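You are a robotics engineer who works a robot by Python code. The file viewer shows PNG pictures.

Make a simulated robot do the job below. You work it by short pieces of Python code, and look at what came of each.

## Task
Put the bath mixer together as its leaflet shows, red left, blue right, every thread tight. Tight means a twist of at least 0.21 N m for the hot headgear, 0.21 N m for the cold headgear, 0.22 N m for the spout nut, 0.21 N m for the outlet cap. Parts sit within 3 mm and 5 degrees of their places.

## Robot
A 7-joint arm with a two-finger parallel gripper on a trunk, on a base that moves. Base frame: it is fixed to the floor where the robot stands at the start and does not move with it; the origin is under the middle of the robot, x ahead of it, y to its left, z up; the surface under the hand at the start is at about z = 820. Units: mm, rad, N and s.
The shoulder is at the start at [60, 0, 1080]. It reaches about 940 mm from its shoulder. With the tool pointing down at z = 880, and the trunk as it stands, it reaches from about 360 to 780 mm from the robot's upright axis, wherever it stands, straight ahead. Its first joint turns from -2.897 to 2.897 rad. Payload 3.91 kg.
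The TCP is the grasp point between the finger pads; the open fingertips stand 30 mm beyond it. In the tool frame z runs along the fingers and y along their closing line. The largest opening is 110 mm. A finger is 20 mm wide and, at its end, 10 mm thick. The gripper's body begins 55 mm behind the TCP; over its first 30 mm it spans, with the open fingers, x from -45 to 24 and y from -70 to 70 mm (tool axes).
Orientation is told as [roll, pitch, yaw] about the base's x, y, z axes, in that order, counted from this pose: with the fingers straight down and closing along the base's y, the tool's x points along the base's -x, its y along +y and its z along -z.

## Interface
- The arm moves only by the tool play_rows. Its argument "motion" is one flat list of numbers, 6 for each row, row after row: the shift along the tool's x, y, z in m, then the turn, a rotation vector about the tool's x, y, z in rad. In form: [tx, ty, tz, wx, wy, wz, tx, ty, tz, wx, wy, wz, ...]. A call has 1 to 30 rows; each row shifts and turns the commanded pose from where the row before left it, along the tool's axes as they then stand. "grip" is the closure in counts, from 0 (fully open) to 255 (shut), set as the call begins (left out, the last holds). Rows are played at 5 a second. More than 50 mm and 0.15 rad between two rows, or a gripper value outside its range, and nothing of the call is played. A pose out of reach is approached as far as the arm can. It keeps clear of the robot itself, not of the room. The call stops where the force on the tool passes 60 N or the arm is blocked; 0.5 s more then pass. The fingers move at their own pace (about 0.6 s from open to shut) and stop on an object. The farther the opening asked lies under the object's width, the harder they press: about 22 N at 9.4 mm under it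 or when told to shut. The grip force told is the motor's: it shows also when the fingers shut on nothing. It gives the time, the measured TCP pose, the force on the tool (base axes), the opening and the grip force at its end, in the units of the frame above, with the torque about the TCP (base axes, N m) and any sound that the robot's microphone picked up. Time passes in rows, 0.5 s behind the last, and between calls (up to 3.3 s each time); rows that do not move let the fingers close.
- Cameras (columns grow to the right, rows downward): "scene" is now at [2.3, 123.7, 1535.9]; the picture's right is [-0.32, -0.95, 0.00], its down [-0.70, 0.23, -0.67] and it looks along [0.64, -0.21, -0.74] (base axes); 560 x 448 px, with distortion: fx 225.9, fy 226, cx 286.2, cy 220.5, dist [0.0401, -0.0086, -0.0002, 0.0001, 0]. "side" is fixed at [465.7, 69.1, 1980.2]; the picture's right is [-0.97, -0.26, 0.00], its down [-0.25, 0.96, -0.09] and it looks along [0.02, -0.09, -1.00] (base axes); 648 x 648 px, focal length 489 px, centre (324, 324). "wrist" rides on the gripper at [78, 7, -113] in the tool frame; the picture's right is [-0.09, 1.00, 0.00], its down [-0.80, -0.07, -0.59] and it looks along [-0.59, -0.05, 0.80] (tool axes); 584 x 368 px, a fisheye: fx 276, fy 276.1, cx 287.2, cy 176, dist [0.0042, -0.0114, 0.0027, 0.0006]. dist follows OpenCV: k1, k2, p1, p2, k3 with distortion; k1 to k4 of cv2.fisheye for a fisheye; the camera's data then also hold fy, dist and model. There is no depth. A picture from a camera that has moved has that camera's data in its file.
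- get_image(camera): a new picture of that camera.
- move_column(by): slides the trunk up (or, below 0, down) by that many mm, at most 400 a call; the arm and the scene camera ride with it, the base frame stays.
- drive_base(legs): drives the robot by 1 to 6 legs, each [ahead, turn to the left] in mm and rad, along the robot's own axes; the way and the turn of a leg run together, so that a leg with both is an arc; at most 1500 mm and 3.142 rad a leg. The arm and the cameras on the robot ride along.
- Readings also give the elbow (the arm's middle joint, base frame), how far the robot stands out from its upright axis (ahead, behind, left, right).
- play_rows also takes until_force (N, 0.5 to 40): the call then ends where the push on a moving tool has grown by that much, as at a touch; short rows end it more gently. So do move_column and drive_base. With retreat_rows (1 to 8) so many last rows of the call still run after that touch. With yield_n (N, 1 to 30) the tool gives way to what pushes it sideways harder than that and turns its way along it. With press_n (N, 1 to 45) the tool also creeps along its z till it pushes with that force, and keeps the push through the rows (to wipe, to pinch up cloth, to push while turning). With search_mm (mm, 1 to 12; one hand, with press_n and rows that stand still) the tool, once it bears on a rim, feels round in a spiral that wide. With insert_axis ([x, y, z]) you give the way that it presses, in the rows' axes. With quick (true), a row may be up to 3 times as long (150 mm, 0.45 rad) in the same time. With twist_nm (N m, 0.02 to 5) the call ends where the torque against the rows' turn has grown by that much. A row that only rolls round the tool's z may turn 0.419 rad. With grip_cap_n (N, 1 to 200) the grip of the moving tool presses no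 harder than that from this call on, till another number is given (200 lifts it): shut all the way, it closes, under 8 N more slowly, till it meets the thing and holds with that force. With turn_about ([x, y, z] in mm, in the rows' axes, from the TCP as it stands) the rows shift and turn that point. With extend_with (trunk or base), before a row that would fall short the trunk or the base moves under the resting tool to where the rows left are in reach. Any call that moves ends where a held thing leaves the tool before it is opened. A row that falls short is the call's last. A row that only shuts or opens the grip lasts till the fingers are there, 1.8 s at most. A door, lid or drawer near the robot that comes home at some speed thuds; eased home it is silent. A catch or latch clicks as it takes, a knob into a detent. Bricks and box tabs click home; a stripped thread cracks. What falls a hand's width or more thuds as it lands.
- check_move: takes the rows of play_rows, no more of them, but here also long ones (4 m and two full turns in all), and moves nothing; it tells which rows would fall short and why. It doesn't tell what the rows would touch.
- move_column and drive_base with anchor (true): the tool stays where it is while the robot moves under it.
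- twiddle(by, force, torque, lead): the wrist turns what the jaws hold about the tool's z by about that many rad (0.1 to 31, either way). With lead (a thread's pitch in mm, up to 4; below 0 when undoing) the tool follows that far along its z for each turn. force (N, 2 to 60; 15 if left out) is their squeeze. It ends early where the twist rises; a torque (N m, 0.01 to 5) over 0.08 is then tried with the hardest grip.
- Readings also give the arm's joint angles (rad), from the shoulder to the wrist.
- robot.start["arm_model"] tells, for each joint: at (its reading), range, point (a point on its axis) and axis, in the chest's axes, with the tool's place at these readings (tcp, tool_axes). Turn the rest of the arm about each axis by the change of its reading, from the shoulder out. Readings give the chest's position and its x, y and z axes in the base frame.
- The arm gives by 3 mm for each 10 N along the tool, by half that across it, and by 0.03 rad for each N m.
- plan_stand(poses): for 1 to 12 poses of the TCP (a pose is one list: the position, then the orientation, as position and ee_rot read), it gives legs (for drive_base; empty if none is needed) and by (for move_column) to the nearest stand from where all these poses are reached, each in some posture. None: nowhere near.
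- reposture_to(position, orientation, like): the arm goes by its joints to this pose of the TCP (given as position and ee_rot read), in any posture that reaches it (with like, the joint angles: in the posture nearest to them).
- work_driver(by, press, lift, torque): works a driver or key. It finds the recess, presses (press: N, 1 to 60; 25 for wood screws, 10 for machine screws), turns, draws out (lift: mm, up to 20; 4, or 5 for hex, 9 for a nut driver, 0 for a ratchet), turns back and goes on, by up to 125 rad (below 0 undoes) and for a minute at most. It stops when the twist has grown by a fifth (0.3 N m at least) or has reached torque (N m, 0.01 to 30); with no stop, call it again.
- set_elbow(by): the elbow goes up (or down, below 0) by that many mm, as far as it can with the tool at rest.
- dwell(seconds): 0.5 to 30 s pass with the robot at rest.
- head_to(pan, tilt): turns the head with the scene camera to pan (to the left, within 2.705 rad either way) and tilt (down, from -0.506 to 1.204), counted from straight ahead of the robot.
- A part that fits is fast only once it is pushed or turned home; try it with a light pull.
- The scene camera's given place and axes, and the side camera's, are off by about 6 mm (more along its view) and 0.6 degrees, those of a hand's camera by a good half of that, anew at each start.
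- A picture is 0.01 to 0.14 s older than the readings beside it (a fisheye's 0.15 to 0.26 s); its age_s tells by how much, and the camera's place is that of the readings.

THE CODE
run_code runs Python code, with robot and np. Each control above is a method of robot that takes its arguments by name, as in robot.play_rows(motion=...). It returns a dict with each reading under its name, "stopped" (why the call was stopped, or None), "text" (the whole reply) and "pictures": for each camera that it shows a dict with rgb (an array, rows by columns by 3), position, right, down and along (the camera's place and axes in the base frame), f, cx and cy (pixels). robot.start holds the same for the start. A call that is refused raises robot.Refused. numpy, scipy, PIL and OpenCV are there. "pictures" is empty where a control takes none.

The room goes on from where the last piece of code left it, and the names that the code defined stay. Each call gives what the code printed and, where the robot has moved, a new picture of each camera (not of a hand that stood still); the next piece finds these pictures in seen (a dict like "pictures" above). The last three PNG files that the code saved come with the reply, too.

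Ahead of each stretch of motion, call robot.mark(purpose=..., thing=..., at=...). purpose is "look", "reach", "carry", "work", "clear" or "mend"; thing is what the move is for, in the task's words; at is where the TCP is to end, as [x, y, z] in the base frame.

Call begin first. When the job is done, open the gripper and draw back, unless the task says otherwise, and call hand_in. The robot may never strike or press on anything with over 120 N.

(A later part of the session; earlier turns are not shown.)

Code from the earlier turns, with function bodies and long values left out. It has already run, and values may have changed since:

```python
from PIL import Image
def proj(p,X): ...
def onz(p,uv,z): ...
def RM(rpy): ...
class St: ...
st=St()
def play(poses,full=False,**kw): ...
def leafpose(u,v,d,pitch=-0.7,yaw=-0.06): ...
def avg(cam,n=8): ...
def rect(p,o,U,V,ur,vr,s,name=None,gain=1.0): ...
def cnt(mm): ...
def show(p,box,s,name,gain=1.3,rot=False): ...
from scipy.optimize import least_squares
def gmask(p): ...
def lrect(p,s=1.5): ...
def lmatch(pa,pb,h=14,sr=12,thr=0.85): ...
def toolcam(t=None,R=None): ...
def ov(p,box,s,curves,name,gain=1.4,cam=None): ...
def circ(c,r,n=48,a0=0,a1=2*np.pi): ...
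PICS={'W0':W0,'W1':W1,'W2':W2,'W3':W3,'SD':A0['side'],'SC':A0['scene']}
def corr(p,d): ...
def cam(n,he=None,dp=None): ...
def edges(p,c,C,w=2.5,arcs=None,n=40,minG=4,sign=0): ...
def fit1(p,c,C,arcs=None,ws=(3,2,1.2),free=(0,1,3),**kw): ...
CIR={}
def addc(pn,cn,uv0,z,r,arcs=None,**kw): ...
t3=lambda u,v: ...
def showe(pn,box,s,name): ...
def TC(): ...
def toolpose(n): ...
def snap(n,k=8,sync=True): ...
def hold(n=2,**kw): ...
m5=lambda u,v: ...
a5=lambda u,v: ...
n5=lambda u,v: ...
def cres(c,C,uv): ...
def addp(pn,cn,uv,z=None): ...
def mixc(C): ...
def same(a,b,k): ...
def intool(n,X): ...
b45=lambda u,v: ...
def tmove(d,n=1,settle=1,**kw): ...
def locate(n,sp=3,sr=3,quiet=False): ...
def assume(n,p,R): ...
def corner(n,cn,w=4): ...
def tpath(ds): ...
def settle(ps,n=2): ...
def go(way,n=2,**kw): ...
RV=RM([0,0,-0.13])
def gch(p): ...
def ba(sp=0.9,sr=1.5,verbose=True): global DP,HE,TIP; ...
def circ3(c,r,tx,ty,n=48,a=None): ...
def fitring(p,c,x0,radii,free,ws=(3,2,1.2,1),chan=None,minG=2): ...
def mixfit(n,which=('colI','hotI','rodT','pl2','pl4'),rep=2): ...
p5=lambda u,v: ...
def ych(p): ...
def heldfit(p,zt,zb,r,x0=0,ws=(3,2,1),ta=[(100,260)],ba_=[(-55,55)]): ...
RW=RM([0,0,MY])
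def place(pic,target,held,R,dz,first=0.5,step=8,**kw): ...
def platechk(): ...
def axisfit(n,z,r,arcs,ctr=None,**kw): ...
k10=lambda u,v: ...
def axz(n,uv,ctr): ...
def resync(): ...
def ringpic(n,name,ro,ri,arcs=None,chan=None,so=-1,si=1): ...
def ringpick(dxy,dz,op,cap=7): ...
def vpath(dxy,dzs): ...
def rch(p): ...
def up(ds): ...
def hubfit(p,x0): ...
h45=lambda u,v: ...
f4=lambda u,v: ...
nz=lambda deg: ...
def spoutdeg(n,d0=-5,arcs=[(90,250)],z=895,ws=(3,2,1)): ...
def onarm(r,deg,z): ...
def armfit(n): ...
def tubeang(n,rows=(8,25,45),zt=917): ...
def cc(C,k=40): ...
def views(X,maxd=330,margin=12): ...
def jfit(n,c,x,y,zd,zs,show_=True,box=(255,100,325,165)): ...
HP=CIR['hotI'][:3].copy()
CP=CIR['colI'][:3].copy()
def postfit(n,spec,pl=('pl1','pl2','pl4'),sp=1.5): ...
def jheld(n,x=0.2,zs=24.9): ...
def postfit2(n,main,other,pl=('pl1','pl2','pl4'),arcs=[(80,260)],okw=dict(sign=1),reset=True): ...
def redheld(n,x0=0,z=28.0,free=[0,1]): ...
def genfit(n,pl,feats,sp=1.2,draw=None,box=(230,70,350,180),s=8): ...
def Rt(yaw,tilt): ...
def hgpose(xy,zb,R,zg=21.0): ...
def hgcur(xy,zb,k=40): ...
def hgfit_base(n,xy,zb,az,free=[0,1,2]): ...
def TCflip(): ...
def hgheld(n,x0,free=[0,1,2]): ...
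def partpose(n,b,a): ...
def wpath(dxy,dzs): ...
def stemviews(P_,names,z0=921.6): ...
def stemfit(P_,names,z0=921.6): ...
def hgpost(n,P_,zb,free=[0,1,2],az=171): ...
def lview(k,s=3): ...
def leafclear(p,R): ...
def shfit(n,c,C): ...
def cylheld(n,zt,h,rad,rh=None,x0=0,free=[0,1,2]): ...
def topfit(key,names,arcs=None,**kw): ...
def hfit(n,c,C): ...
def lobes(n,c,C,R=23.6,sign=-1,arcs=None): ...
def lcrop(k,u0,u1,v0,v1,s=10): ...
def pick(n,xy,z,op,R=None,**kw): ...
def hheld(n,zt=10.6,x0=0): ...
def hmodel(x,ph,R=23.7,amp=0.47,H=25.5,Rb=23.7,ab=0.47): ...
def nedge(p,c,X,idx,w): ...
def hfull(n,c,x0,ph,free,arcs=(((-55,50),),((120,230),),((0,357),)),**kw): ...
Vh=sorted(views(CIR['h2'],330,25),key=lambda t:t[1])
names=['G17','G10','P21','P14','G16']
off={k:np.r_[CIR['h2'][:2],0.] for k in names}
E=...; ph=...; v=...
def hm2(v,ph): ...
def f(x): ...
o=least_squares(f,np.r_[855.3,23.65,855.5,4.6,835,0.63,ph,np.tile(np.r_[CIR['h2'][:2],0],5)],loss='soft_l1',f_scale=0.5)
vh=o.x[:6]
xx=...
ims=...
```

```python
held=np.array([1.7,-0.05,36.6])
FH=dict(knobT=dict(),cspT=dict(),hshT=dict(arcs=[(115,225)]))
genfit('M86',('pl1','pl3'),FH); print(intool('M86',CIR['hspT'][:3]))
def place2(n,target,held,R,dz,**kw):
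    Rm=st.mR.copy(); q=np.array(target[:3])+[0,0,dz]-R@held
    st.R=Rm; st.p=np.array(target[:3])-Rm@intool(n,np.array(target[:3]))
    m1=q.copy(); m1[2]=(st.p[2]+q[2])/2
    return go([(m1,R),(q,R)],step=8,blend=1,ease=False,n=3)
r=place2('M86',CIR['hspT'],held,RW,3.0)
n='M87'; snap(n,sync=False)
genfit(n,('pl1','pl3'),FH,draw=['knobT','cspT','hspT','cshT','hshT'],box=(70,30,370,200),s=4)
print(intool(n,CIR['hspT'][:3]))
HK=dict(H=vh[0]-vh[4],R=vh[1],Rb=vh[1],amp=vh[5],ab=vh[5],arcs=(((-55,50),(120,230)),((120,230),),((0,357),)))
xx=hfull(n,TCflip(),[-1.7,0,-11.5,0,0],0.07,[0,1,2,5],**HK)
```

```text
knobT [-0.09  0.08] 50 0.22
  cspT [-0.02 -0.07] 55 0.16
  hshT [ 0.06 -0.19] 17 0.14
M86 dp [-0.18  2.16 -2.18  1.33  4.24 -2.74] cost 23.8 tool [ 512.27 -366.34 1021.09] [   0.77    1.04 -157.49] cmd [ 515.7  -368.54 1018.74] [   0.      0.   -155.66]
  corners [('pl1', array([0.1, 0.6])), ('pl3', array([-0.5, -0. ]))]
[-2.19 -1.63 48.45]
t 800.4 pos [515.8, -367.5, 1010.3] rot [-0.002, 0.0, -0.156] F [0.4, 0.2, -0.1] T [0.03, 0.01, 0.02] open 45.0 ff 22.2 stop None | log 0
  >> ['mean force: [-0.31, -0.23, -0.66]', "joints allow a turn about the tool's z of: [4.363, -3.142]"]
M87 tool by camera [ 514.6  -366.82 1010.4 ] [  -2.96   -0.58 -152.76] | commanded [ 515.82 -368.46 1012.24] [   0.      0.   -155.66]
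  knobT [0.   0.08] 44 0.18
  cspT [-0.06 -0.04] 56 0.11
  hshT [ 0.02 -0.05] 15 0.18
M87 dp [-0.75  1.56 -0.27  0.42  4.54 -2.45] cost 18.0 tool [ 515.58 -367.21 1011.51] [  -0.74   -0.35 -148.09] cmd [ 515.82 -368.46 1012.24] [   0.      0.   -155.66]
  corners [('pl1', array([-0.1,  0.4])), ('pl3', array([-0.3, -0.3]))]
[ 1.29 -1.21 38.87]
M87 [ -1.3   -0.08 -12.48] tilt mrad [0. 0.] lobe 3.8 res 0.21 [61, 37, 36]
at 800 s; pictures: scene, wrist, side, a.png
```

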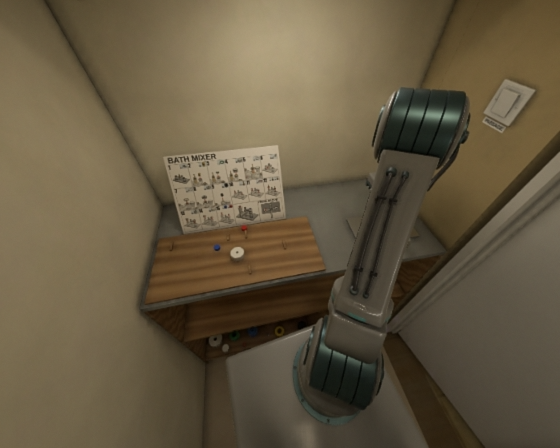

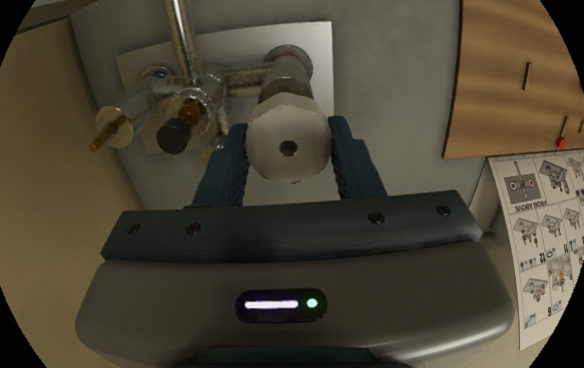

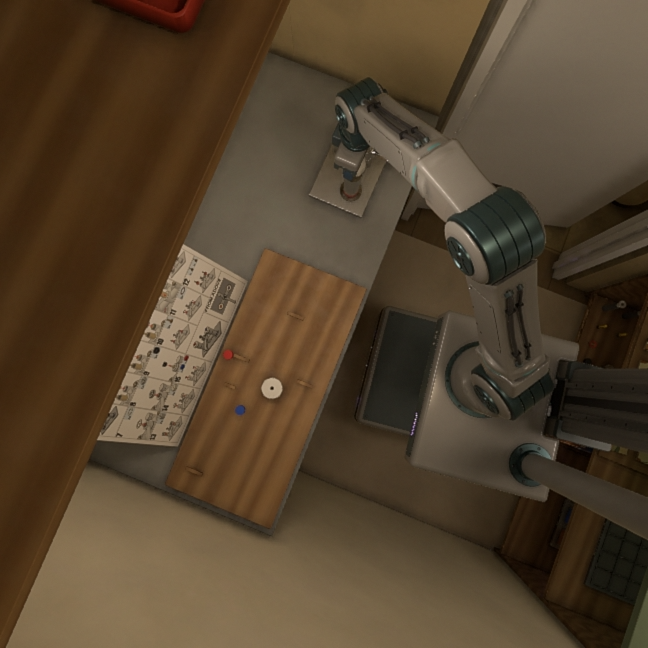

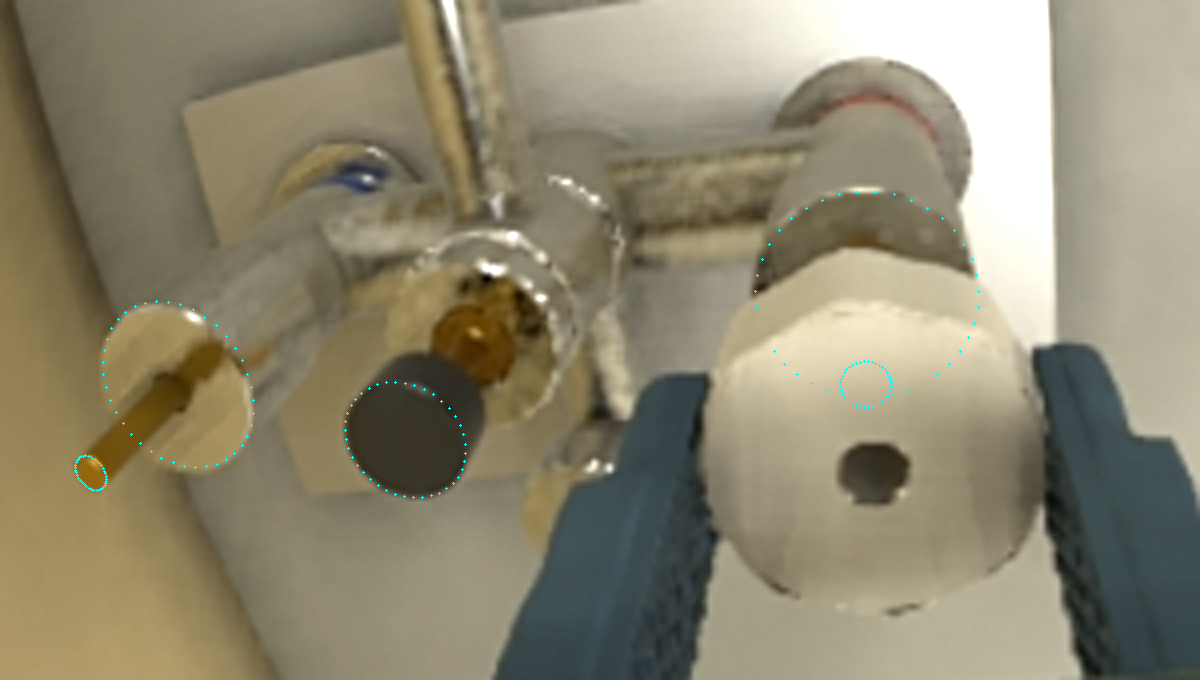

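```python
r=play(vpath((0.1,-0.7),[0.2,0.6,1.0,1.2,1.5,2,3,4,4,4,4,4,3,2.5,2,1.5,1.5,1.5,1.5]),until_force=6,full=True)
n='M88'; snap(n,sync=False)
xx=hfull(n,TCflip(),[-1.4,0,-12,0,0],0.07,[0,1,2,5],**HK)
show(PICS[n],(60,30,360,210),4,'a.png',1.5);
```

```text
time: 804.3
position: [515.5, -368.9, 975.8]
ee_rot: [-0.002, 0.0, -0.156]
ft_force: [-0.4, -0.5, 1.2]
torque: [0.0, 0.07, 0.01]
opening: 45.0
finger_force: 22.1
joint angles: [0.684, 0.586, -0.103, 1.684, 0.073, 0.873, -0.663]
elbow: [312.1, -156.8, 1375.8]
joints allow a turn about the tool's z of: [4.363, -3.142]
trunk travel left (down, up): [-525.0, 85.0]
robot x, y, heading: [67.4, 1.3, -0.006]
stands out: [506.0, 250.0, 258.0, 427.0]
chest position: [69.5, 0.3, 1079.8]
chest axes: [[1.0, -0.0019, 0.0], [0.0019, 1.0, 0.0], [0.0, 0.0, 1.0]]
head pan, tilt: [-0.323, 0.833]
stopped in row 17: the force on the tool changed by as much as was asked; the commanded pose now lies on the row's line, as far along as the tool got
M88 tool by camera [ 516.4  -368.66  976.02] [  -0.67   -1.07 -152.57] | commanded [ 515.5 -368.9  975.8] [  -2.    0. -156.]
M88 [ -1.25  -0.13 -12.61] tilt mrad [0. 0.] lobe 3.7 res 0.24 [59, 36, 28]
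at 804 s; pictures: scene, wrist, side, a.png
```

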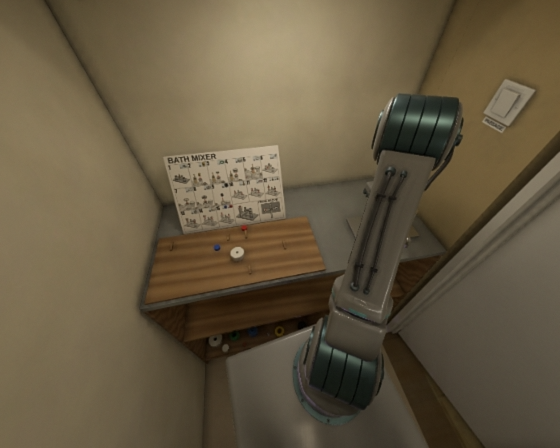

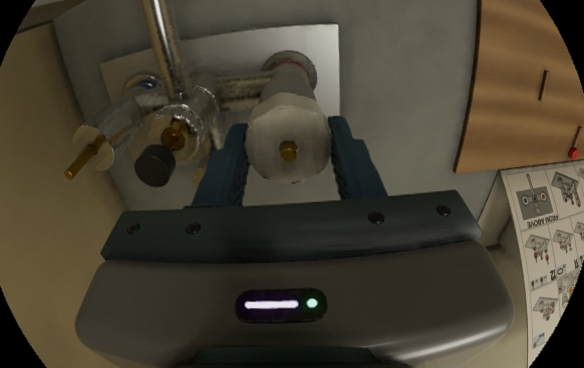

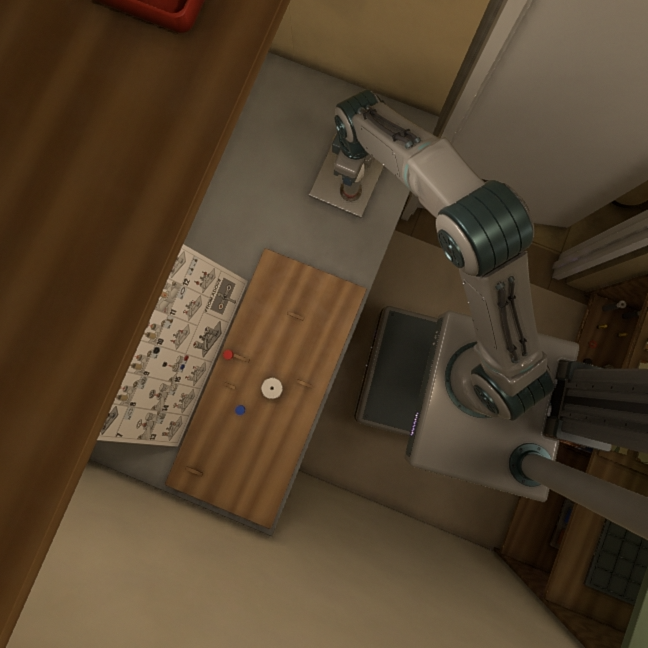

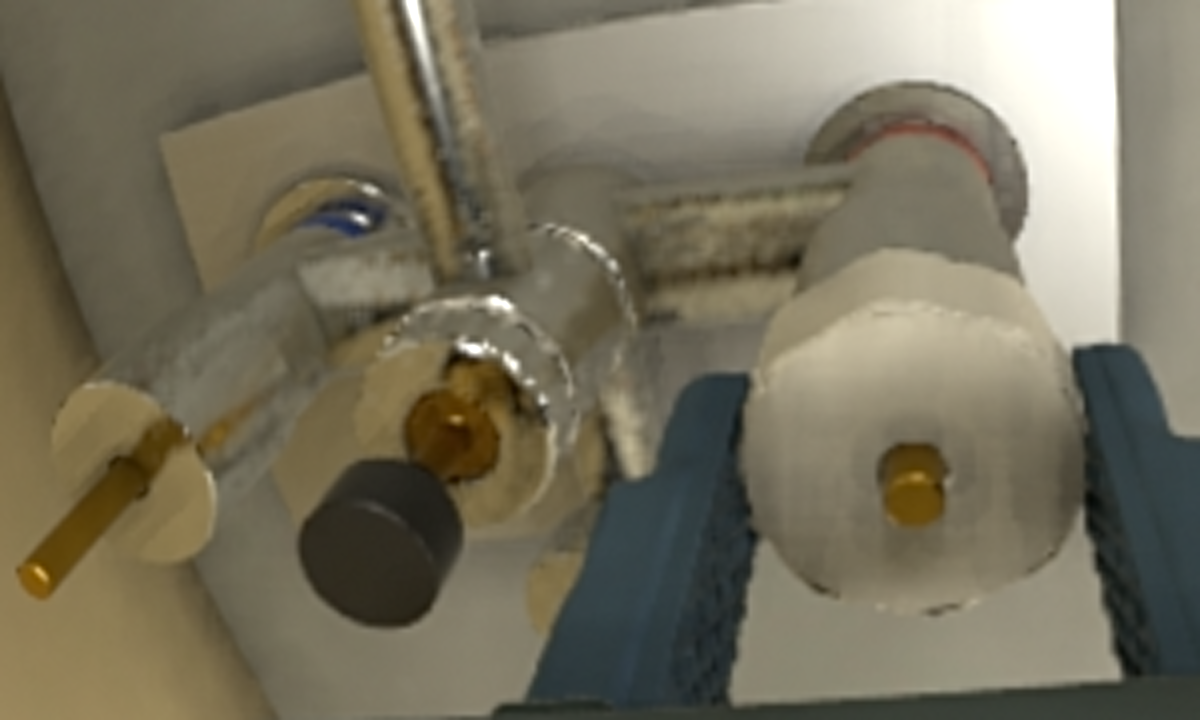

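```python
robot.mark(purpose='work',thing='first white handle: press home',at=list(np.r_[st.p[:2],975.]))
r=play(vpath((0,0),[1.5]*6),until_force=15,full=True)
n='M89'; snap(n,sync=False)
xx=hfull(n,TCflip(),[-1.4,0,-12,0,0],0.07,[0,1,2,5],**HK)
```

```text
time: 806.2
position: [515.5, -368.9, 975.8]
ee_rot: [-0.002, 0.002, -0.156]
ft_force: [-0.1, 0.1, 1.5]
torque: [0.03, 0.01, 0.02]
opening: 45.0
finger_force: 22.3
joint angles: [0.684, 0.586, -0.103, 1.684, 0.073, 0.873, -0.663]
elbow: [312.1, -156.8, 1375.8]
joints allow a turn about the tool's z of: [4.363, -3.142]
trunk travel left (down, up): [-525.0, 85.0]
robot x, y, heading: [67.4, 1.3, -0.006]
stands out: [506.0, 250.0, 258.0, 427.0]
chest position: [69.6, 0.3, 1079.7]
chest axes: [[1.0, -0.0019, -0.0001], [0.0019, 1.0, 0.0001], [0.0001, -0.0001, 1.0]]
head pan, tilt: [-0.323, 0.833]
stopped in row 6: the force on the tool changed by as much as was asked; the commanded pose now lies on the row's line, as far along as the tool got
M89 tool by camera [ 516.36 -368.61  975.98] [  -0.23   -0.69 -152.58] | commanded [ 515.5 -368.9  975.8] [  -2.    2. -156.]
M89 [ -1.22  -0.07 -12.69] tilt mrad [0. 0.] lobe 3.7 res 0.15 [62, 37, 26]
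at 806 s; pictures: scene, wrist, side
```

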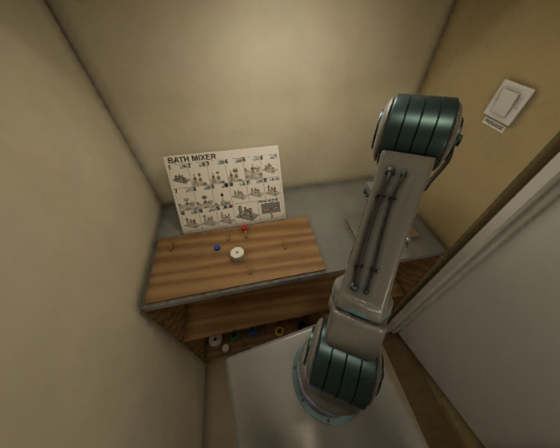

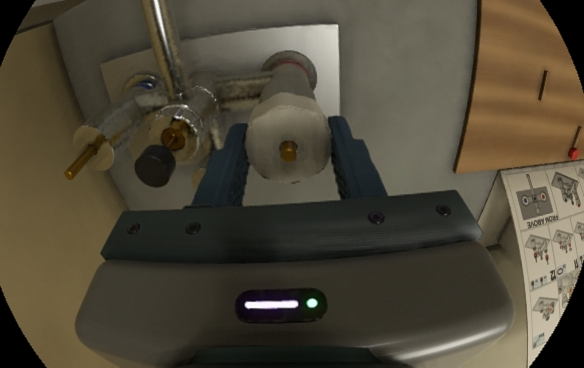

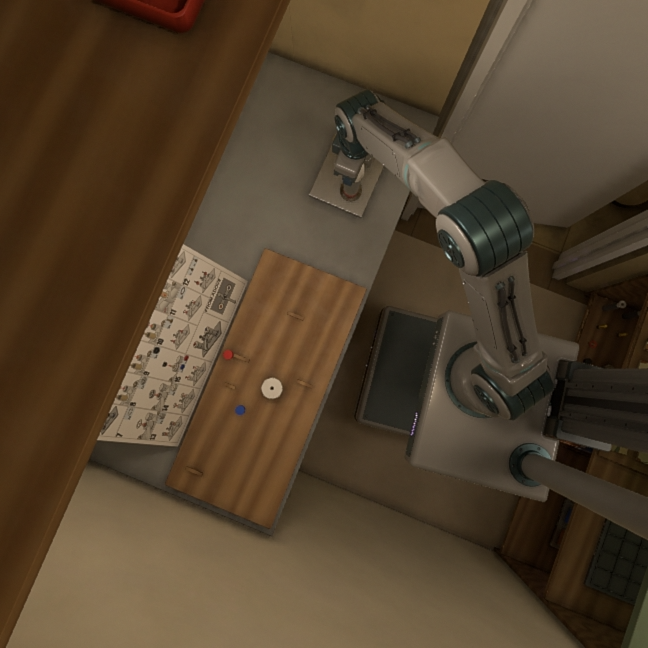

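```python
st.p,st.R=toolpose('M89'); p0=st.p.copy()
robot.mark(purpose='clear',thing='first white handle',at=[515,-368,1015])
r=play([(p0,st.R.copy()),(p0+[0,0,3],st.R.copy())],grip=cnt(60))
H2c=np.array([573.0,136.6,855.0]); R2=RM([0,0,np.radians(11.0)])
robot.mark(purpose='reach',thing='second white handle',at=list(np.r_[H2c[:2],866.]))
w=[(p0+[0,0,48],None),(np.r_[535,-200,1015],RV),(np.r_[H2c[:2]+[-4,-30],935],R2),(np.r_[H2c[:2],898],R2)]
r=go(w,n=3,step=46,blend=16)
n='P22'; snap(n,sync=False)
xb=hfull(n,cam(n),np.r_[H2c,0,0],np.radians(11),[0,1,5],**dict(HK,arcs=(((0,357),),((130,250),),((0,357),))))
xb2=hfull(n,cam(n),xb[:5],xb[5],[0,1,2,5],**dict(HK,arcs=(((0,357),),((130,250),),((0,357),))))
ov(PICS[n],np.array((220,60,360,190)),7,list(hmodel(xb[:5],xb[5],H=HK['H'],R=HK['R'],Rb=HK['R'],amp=0.64,ab=0.64)),'a.png',gain=1.3,cam=cam(n));
```

```text
t 807.3 pos [515.3, -369.3, 977.7] rot [-0.002, 0.002, -0.156] F [0.9, 0.0, -0.8] T [0.04, 0.0, 0.02] open 60.1 ff 0.1 stop None | log 0
  >> ["joints allow a turn about the tool's z of: [4.363, -3.142]"]
t 810.8 pos [571.4, 138.6, 894.7] rot [-0.001, 0.001, 0.19] F [0.5, 0.1, -0.3] T [-0.04, -0.03, 0.01] open 60.1 ff 0.1 stop None | log 0
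  >> ['mean force: [0.01, 0.15, -0.44]', "joints allow a turn about the tool's z of: [3.84, -4.014]"]
P22 tool by camera [571.15 139.54 894.77] [  0.04   3.18 191.99] | commanded [573.  136.6 898. ] [  0.     0.   191.99]
P22 [572.09 139.36 855.  ] tilt mrad [0. 0.] lobe 11.4 res 0.27 [106, 41, 35]
P22 [572.59 139.46 853.61] tilt mrad [0. 0.] lobe 11.3 res 0.23 [111, 41, 33]
at 811 s; pictures: scene, wrist, side, a.png
```

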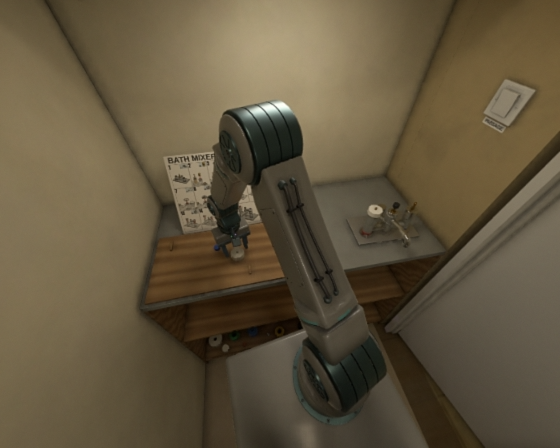

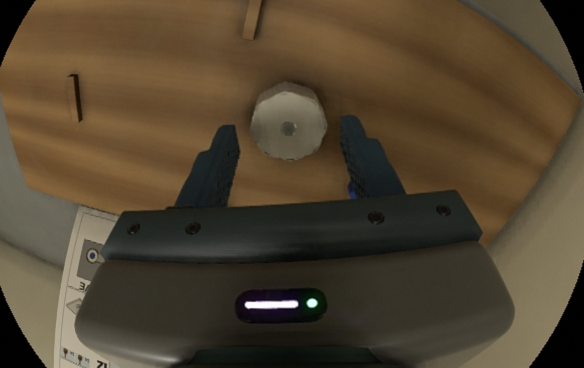

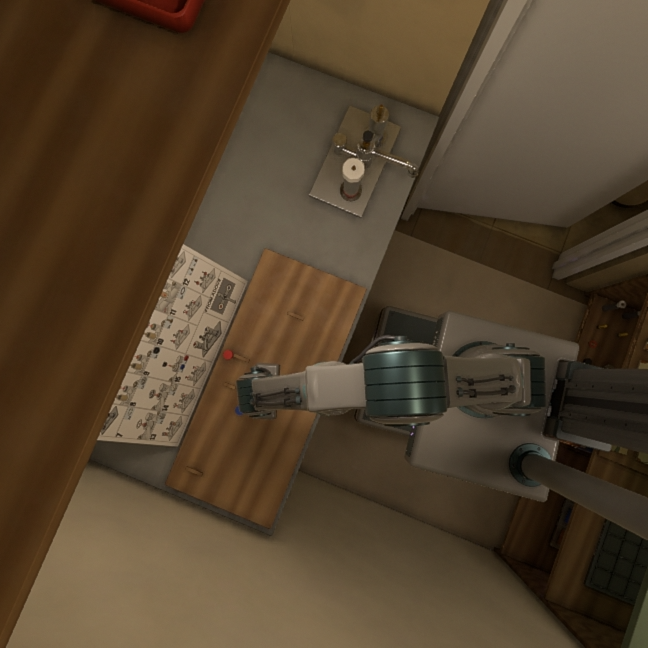

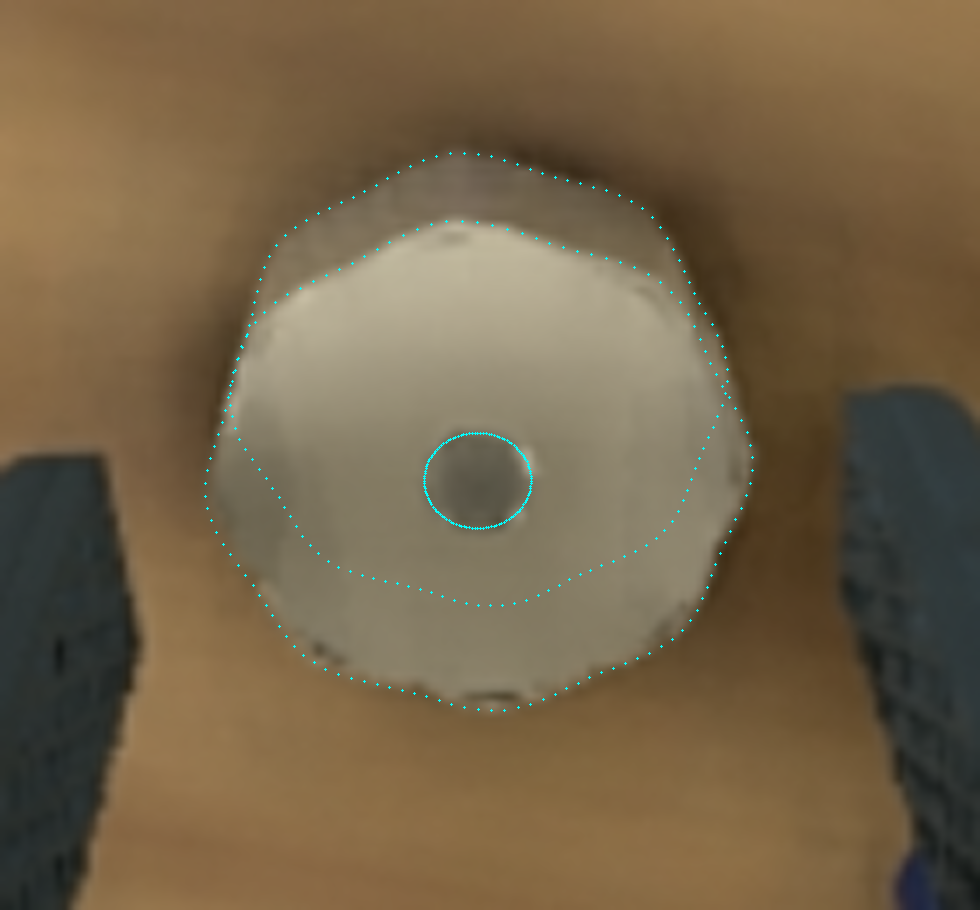

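```python
r=pick('P22',[572.3,139.4],864.8,58,R2)
n='G18'; snap(n,sync=False)
xx=hfull(n,TCflip(),[0,0,-10.5,0,0],0.0,[0,1,2,5],**HK)
held=np.array([-xx[0],xx[1],-xx[2]+25.3]); print(held)
assert abs(held[0])<4 and 30<held[2]<40 and st.r['opening']>43
tg=CIR['cspT'][:3]+[0,0,12]-RW@held
robot.mark(purpose='carry',thing='second white handle onto the cold spindle',at=list(np.r_[tg[:2],974.]))
st.p,st.R=toolpose('G18'); p0=st.p.copy()
w=[(p0+[0,-2,50],None),(np.r_[520,-250,1033],RW),(tg+[1,8,18],RW),(tg,RW)]
r=go(w,n=3,step=44,blend=14)
n='M90'; snap(n,sync=False)
xx=hfull(n,TCflip(),xx[:5],xx[5],[0,1,2,5],**HK)
FC=dict(knobT=dict(),hspT=dict(),cshT=dict(arcs=[(115,225)]))
genfit(n,('pl1','pl3'),FC,draw=['knobT','cspT','hspT','cshT',np.r_[HP[:2]+[0.5,0],963.2,23.86]],box=(230,30,530,200),s=4)
print(intool(n,CIR['cspT'][:3]))
```

```text
t 811.8 pos [571.9, 136.8, 866.3] rot [-0.001, 0.001, 0.193] F [0.0, 0.1, 0.1] T [0.01, -0.01, 0.01] open 58.3 ff 0.0 stop None | log 0
  >> ["joints allow a turn about the tool's z of: [3.84, -4.014]"]
t 813.0 pos [572.0, 137.1, 866.1] rot [-0.001, 0.001, 0.193] F [0.1, -0.3, 0.4] T [-0.01, -0.05, -0.03] open 43.7 ff 21.6 stop None | log 0
  >> ['mean force: [-0.21, -0.27, 0.23]', "joints allow a turn about the tool's z of: [3.84, -4.014]"]
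G18 tool by camera [571.98 138.45 865.75] [ -0.98   1.01 195.53] | commanded [572.3 139.4 864.8] [  0.     0.   191.99]
G18 [ -0.01  -0.02 -10.88] tilt mrad [0. 0.] lobe -0.0 res 0.27 [60, 37, 28]
[ 0.01 -0.02 36.18]
t 817.3 pos [489.4, -518.6, 1019.2] rot [0.002, -0.003, -0.157] F [0.1, 0.1, 0.1] T [0.01, -0.03, -0.01] open 43.7 ff 21.5 stop None | log 0
  >> ['mean force: [0.08, -0.14, -0.52]', "joints allow a turn about the tool's z of: [4.363, -2.618]"]
M90 tool by camera [ 489.18 -518.69 1018.87] [   4.24   -3.37 -155.6 ] | commanded [ 490.52 -516.53 1020.83] [   0.      0.   -155.66]
M90 [-2.48  0.63 -9.07] tilt mrad [0. 0.] lobe 9.0 res 0.31 [22, 23, 3]
  knobT [-0.22  0.15] 51 0.25
  hspT [-0.05 -0.08] 54 0.19
  cshT [ 0.26 -0.54] 12 0.36
M90 dp [-0.05  0.5  -0.41  2.68 -1.03  5.79] cost 51.2 tool [ 489.   -518.8  1019.29] [   7.1    -0.92 -160.86] cmd [ 490.52 -516.53 1020.83] [   0.      0.   -155.66]
  corners [('pl1', array([0.4, 1.9])), ('pl3', array([ 1. , -1.4]))]
[-1.09  2.14 46.65]
at 817 s; pictures: scene, wrist, side, a.png
```

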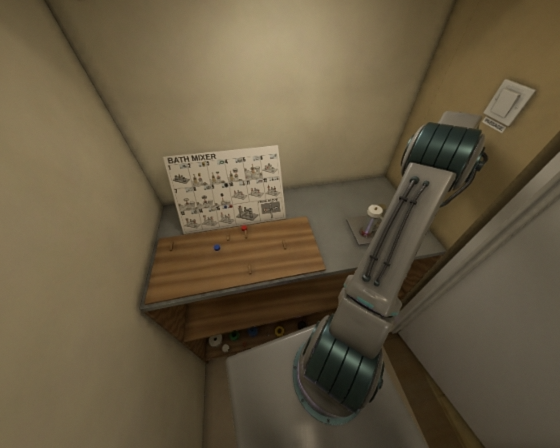

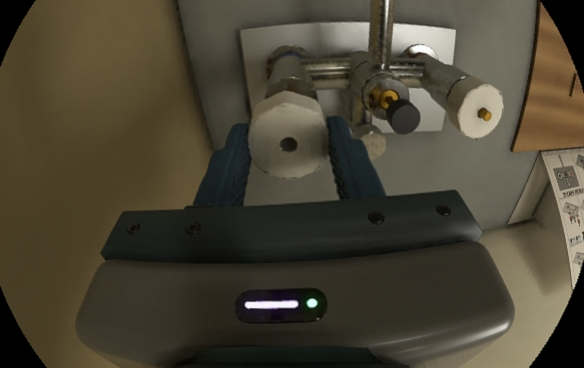

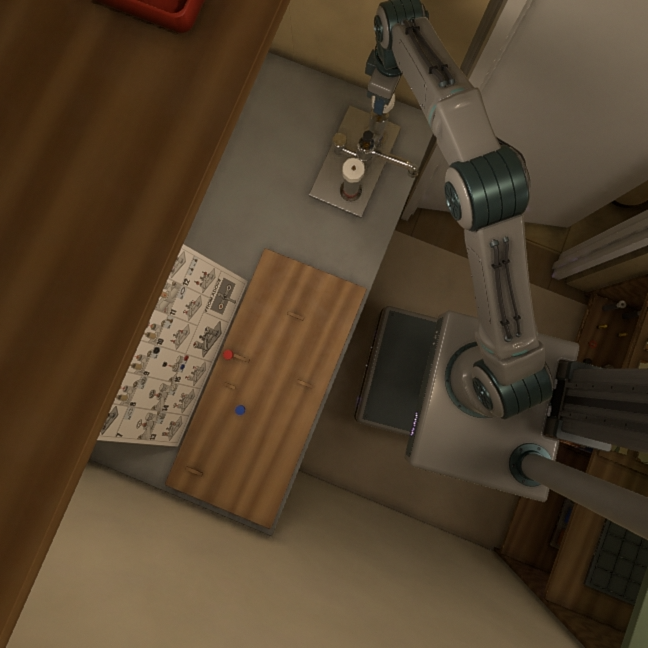

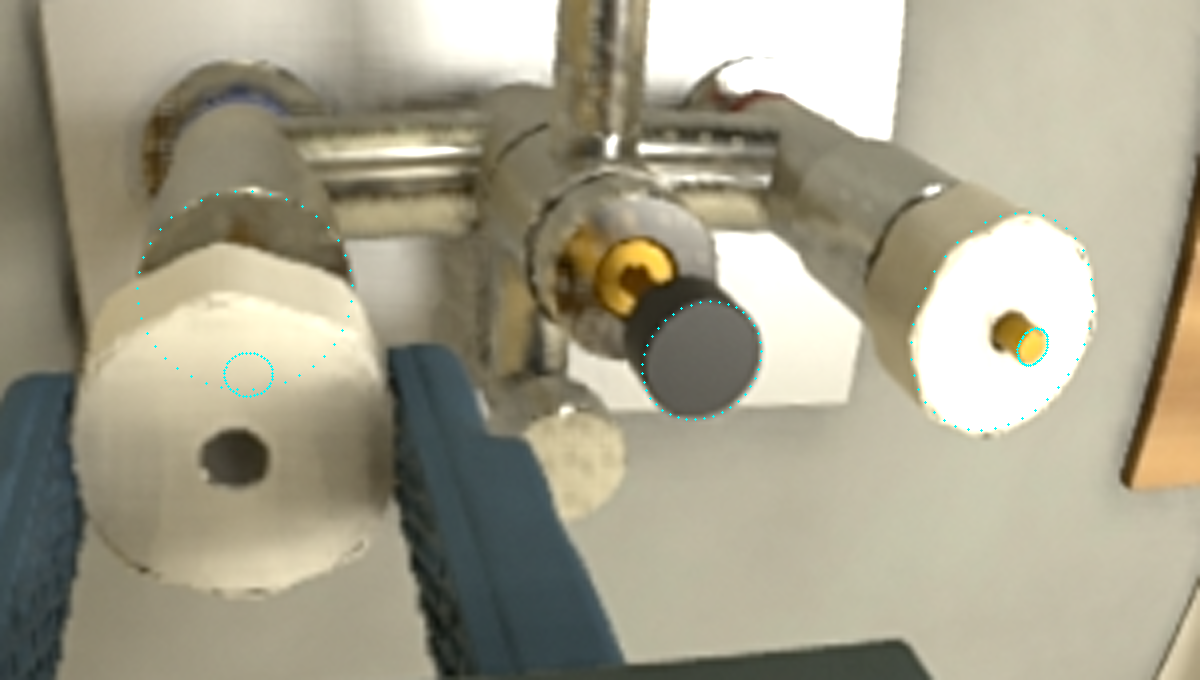

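```python
ims=[]
for z0 in(12,15,18):
    X=onz(TCflip(),np.array([288.4,143.8]),-z0)[0]
    xx=hfull(n,TCflip(),np.r_[X,0,0],0.0,[0,1,2,5],**HK)
    xt=hfull(n,TCflip(),xx[:5],xx[5],[0,1,2,3,4,5],**HK)
md=lambda x:list(hmodel(x[:5],x[5],H=HK['H'],R=HK['R'],Rb=HK['R'],amp=0.64,ab=0.64))
xg=hfull('G18',TCflip(),[0,0,-10.5,0,0],0.0,[0,1,2,3,4,5],**HK)
Image.fromarray(np.hstack([ov(PICS['G18'],np.array((235,80,345,200)),6,md(xg),None,gain=1.5,cam=TCflip()),ov(PICS[n],np.array((235,80,345,200)),6,md(xt),None,gain=1.5,cam=TCflip())])).save('a.png')
```

```text
M90 [  0.1    0.08 -18.4 ] tilt mrad [0. 0.] lobe -0.3 res 0.23 [63, 37, 39]
M90 [  0.15   0.15 -18.44] tilt mrad [-13.24   3.2 ] lobe -0.3 res 0.23 [66, 37, 39]
M90 [  0.1    0.08 -18.39] tilt mrad [0. 0.] lobe -0.3 res 0.24 [63, 37, 39]
M90 [  0.16   0.15 -18.46] tilt mrad [-14.18   3.45] lobe -0.3 res 0.23 [67, 37, 39]
M90 [  0.1    0.08 -18.41] tilt mrad [0. 0.] lobe -0.2 res 0.23 [64, 37, 39]
M90 [  0.14   0.15 -18.43] tilt mrad [-13.48   3.07] lobe -0.4 res 0.23 [66, 37, 39]
G18 [  0.05  -0.02 -11.05] tilt mrad [ 1.61 -3.22] lobe -0.0 res 0.25 [61, 37, 26]
at 817 s; pictures: a.png
```

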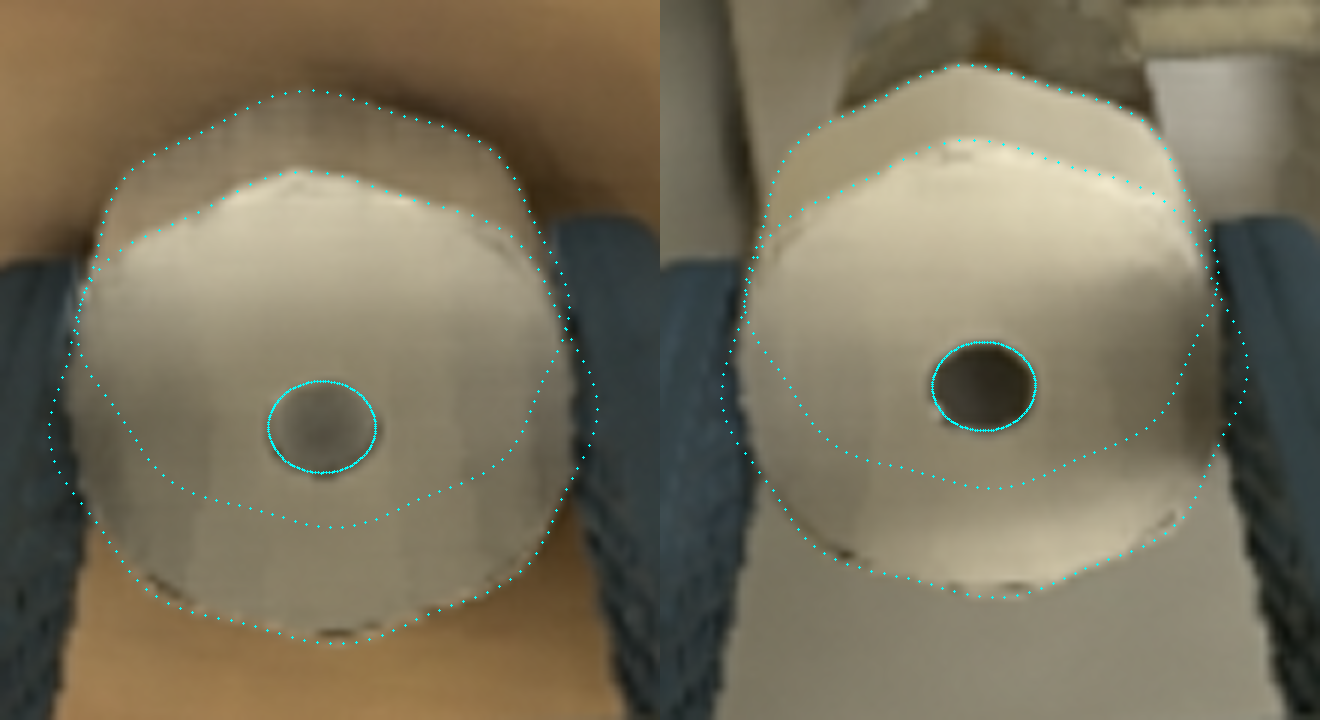

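```python
for pl,F_ in ((('pl1','pl3','pl2'),dict(knobT=dict())),(('pl1','pl3','pl2'),dict(knobT=dict(),hspT=dict())),(('pl1','pl3','pl2'),dict(knobT=dict(),cshT=dict(arcs=[(100,125),(215,240)]))),(('pl1','pl3','pl2'),dict())):
    genfit(n,pl,F_); print('==>',intool(n,CIR['cspT'][:3]))
# check of the cold spindle mark in the close view M85
genfit('M85',('pl1','pl3'),dict(knobT=dict(arcs=[(100,300)]),hspT=dict()))
C,uv,m=fit1(PICS['M85'],cam('M85'),CIR['cspT'],[(-100,80)],ws=(3,2,1),free=(0,1)); print(C-CIR['cspT'],m)
genfit(n,('pl1','pl3','pl2'),dict(knobT=dict(),hspT=dict()),draw=['cshT','cspT'],box=(255,65,325,115),s=14)
```

```text
knobT [-0.04  0.01] 53 0.25
M90 dp [-0.73  0.97 -1.05  0.3   1.2  -0.64] cost 10.7 tool [ 489.15 -519.28 1020.26] [   4.84   -3.13 -154.37] cmd [ 490.52 -516.53 1020.83] [   0.      0.   -155.66]
  corners [('pl1', array([-0.2,  1.3])), ('pl3', array([-0.1, -0.3])), ('pl2', array([-0. ,  0.1]))]
==> [-0.78  2.68 47.63]
  knobT [ 0.05 -0.01] 52 0.27
  hspT [-0.16 -0.03] 55 0.21
M90 dp [-0.65  0.96 -0.95  0.4   0.69  0.43] cost 19.2 tool [ 489.2  -519.27 1020.17] [   5.09   -3.05 -155.53] cmd [ 490.52 -516.53 1020.83] [   0.      0.   -155.66]
  corners [('pl1', array([-0.2,  1.5])), ('pl3', array([ 0. , -0.3])), ('pl2', array([-0.1,  0.2]))]
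==> [-0.73  2.66 47.53]
  knobT [-0.03  0.11] 50 0.26
  cshT [ 0.26 -0.08] 7 0.19
M90 dp [-0.1   0.84 -0.24  0.81  0.66 -0.27] cost 16.7 tool [ 489.59 -518.81 1019.5 ] [   4.68   -2.6  -154.99] cmd [ 490.52 -516.53 1020.83] [   0.      0.   -155.66]
  corners [('pl1', array([-0.2,  1.6])), ('pl3', array([ 0.5, -0.2])), ('pl2', array([-0.1,  0. ]))]
==> [-0.43  2.16 46.86]
M90 dp [-0.38  0.61 -1.07 -0.07  0.7  -1.03] cost 4.5 tool [ 488.96 -518.94 1020.09] [   4.19   -3.44 -154.36] cmd [ 490.52 -516.53 1020.83] [   0.      0.   -155.66]
  corners [('pl1', array([-0.2,  1.2])), ('pl3', array([ 0.1, -0.5])), ('pl2', array([ 0. , -0.1]))]
==> [-1.    2.41 47.46]
  knobT [0.04 0.02] 22 0.26
  hspT [-0.16  0.  ] 55 0.2
M85 dp [-1.75  0.47 -0.67 -0.24  1.31  1.46] cost 22.0 tool [ 490.28 -517.65  948.32] [   1.73    2.64 -158.15] cmd [ 490.52 -516.53 1020.83] [   0.      0.   -155.66]
  corners [('pl1', array([-0.2,  1.9])), ('pl3', array([-0.1, -1.1]))]
[-1.28 -0.54  0.    0.  ] 0.10311620424660949
  knobT [ 0.05 -0.01] 52 0.27
  hspT [-0.16 -0.03] 55 0.21
M90 dp [-0.65  0.96 -0.95  0.4   0.69  0.43] cost 19.2 tool [ 489.2  -519.27 1020.17] [   5.09   -3.05 -155.53] cmd [ 490.52 -516.53 1020.83] [   0.      0.   -155.66]
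  corners [('pl1', array([-0.2,  1.5])), ('pl3', array([ 0. , -0.3])), ('pl2', array([-0.1,  0.2]))]
at 817 s; pictures: a.png
```

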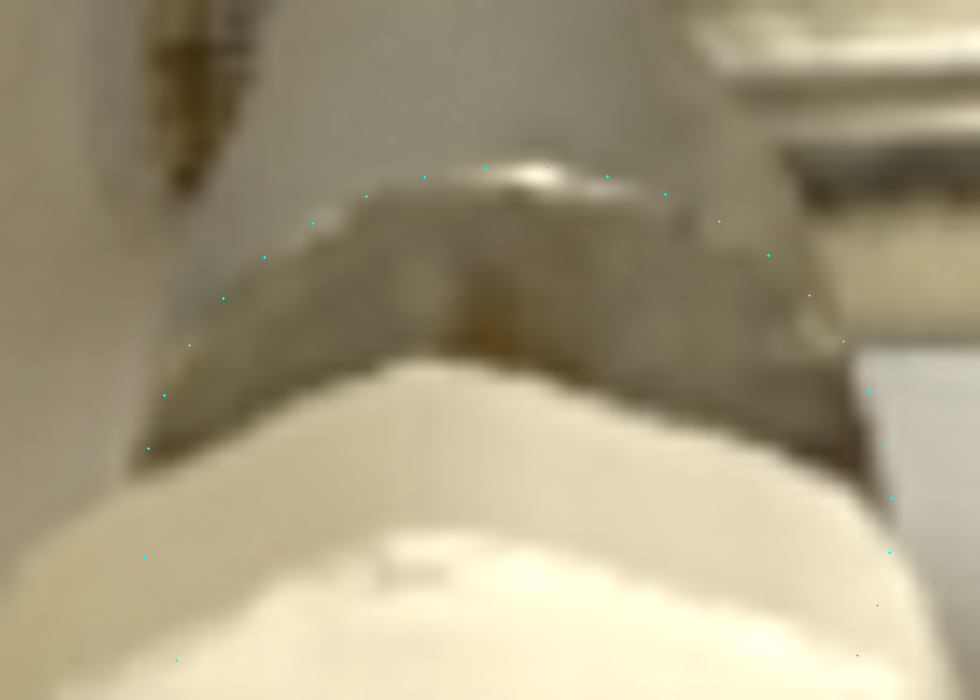

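```python
CIR['cspT'][0]=CP[0]+0.1
r=play(settle(tpath([[-0.3,2.1,0.5]]),3))
n='M91'; snap(n,sync=False)
xx=hfull(n,TCflip(),np.r_[0.1,0.08,-18.4,0,0],0.0,[0,1,2,5],**HK)
genfit(n,('pl1','pl3','pl2'),dict(knobT=dict(),hspT=dict()),draw=['cshT','cspT'],box=(255,65,325,115),s=14)
print(intool(n,CIR['cspT'][:3]))
```

```text
t 818.2 pos [489.0, -517.0, 1019.0] rot [0.002, -0.003, -0.157] F [-0.2, 0.3, -0.5] T [0.01, 0.03, 0.01] open 43.7 ff 22.0 stop None | log 0
  >> ['mean force: [-0.04, 0.28, -0.55]', "joints allow a turn about the tool's z of: [4.363, -2.618]"]
M91 tool by camera [ 490.47 -516.02 1018.45] [   1.33   -2.85 -155.74] | commanded [ 491.15 -514.5  1020.33] [   0.      0.   -155.66]
M91 [  0.13   0.08 -18.42] tilt mrad [0. 0.] lobe -0.2 res 0.24 [64, 37, 39]
  knobT [0.05 0.04] 54 0.25
  hspT [-0.12 -0.02] 53 0.28
M91 dp [-1.31  0.95 -1.5   0.19  2.43  0.89] cost 19.4 tool [ 490.08 -516.92 1020.2 ] [   3.82   -2.88 -155.01] cmd [ 491.15 -514.5  1020.33] [   0.      0.   -155.66]
  corners [('pl1', array([-0.4,  1.2])), ('pl3', array([-0.3, -0.4])), ('pl2', array([-0.1,  0.1]))]
[ 0.06  0.21 47.55]
at 818 s; pictures: scene, wrist, side, a.png
```

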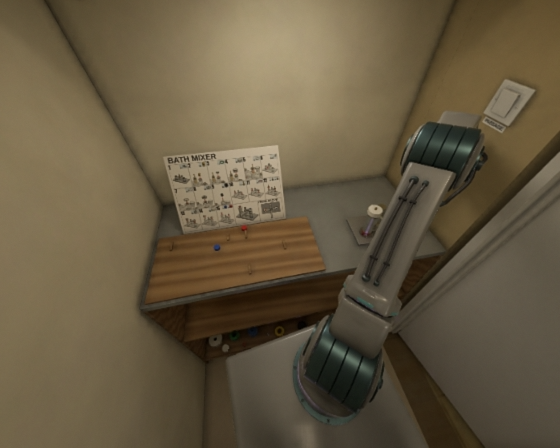

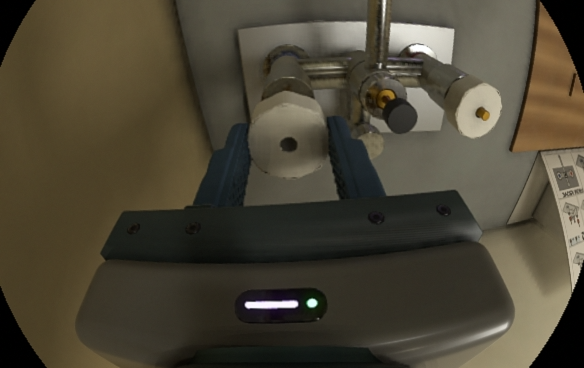

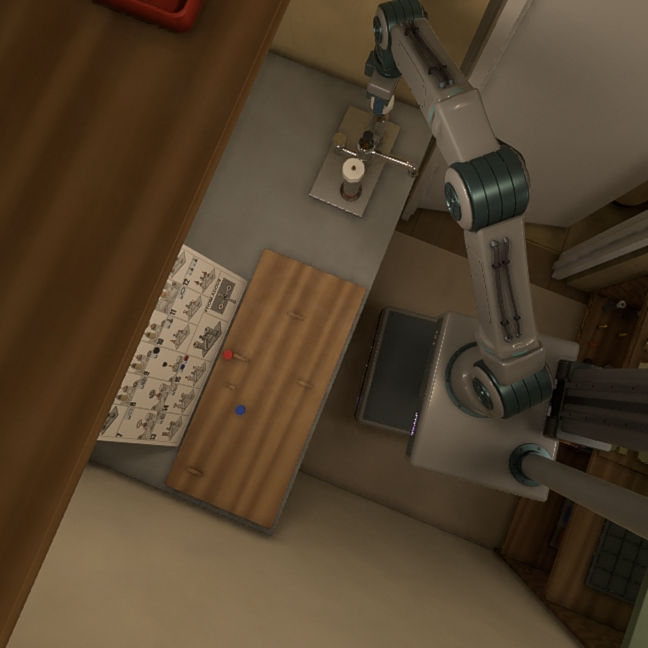

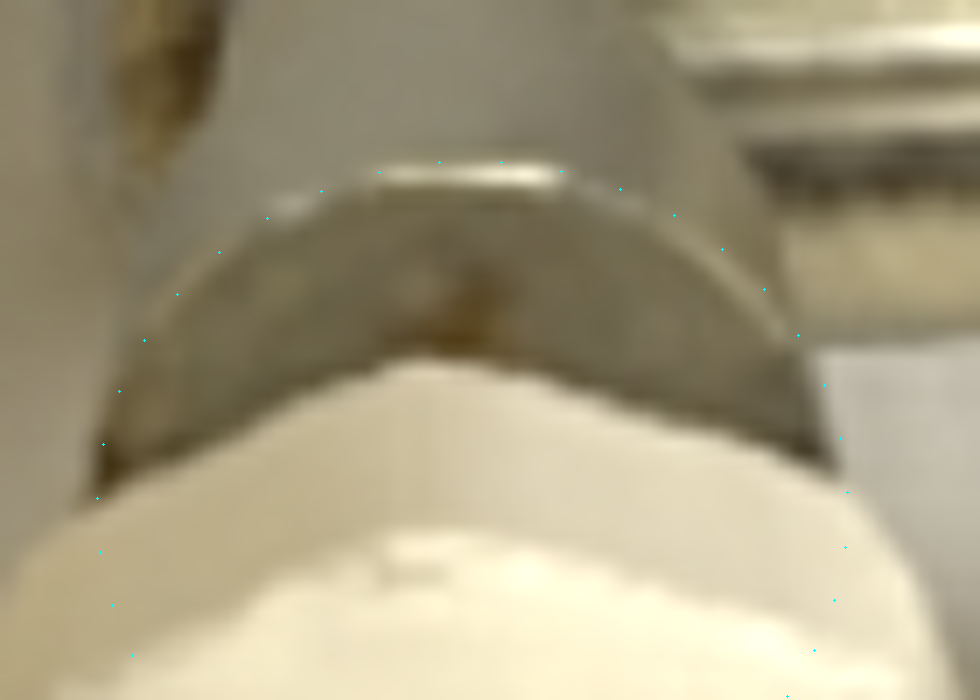

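```python
r=play(vpath((0,-0.05),[1.2,1.2,1.2,1.2,1.5,2,3,4,4,4,4,4,3,2.5,2,1.5,1.5,1.5,1.5,1.5]),until_force=8)
n='M92'; snap(n,sync=False)
xx=hfull(n,TCflip(),np.r_[0.1,0.08,-18.4,0,0],0.0,[0,1,2,5],**HK)
genfit(n,('pl1','pl3','pl2'),dict(knobT=dict(),hspT=dict()),draw=['knobT','cspT','hspT',np.r_[HP[:2]+[0.5,0],963.2,23.86],np.r_[CP[:2]+[0.1,0],963.2,23.86]],box=(230,30,560,200),s=4)
print('handle top z',toolpose(n)[0][2]+xx[2])
```

```text
t 822.3 pos [490.0, -516.2, 981.1] rot [0.002, -0.003, -0.157] F [0.2, 0.4, 0.5] T [0.0, 0.05, -0.02] open 43.7 ff 22.4 stop stopped in row 18: the force on the tool changed by as much as was asked; the commanded pose now lies on the row's line, as far along as the tool got | log 0
  >> ["joints allow a turn about the tool's z of: [4.363, -2.618]", "stopped in row 18: the force on the tool changed by as much as was asked; the commanded pose now lies on the row's line, as far along as the tool got"]
M92 tool by camera [ 489.9  -516.2   981.04] [   3.09   -2.88 -155.5 ] | commanded [ 490.  -516.2  981.1] [   2.   -3. -157.]
M92 [  0.17   0.11 -18.59] tilt mrad [0. 0.] lobe -0.2 res 0.23 [63, 37, 25]
  knobT [0.04 0.05] 52 0.31
  hspT [-0.14 -0.02] 48 0.15
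M92 dp [-0.94  1.38 -0.71  0.33  2.22  0.92] cost 20.0 tool [ 490.37 -516.98  982.4 ] [   5.44   -2.75 -154.92] cmd [ 490.  -516.2  981.1] [   2.   -3. -157.]
  corners [('pl1', array([-0.1,  1.4])), ('pl3', array([-0.3, -0.9])), ('pl2', array([0. , 0.6]))]
handle top z 963.8087702079479
at 822 s; pictures: scene, wrist, side, a.png
```

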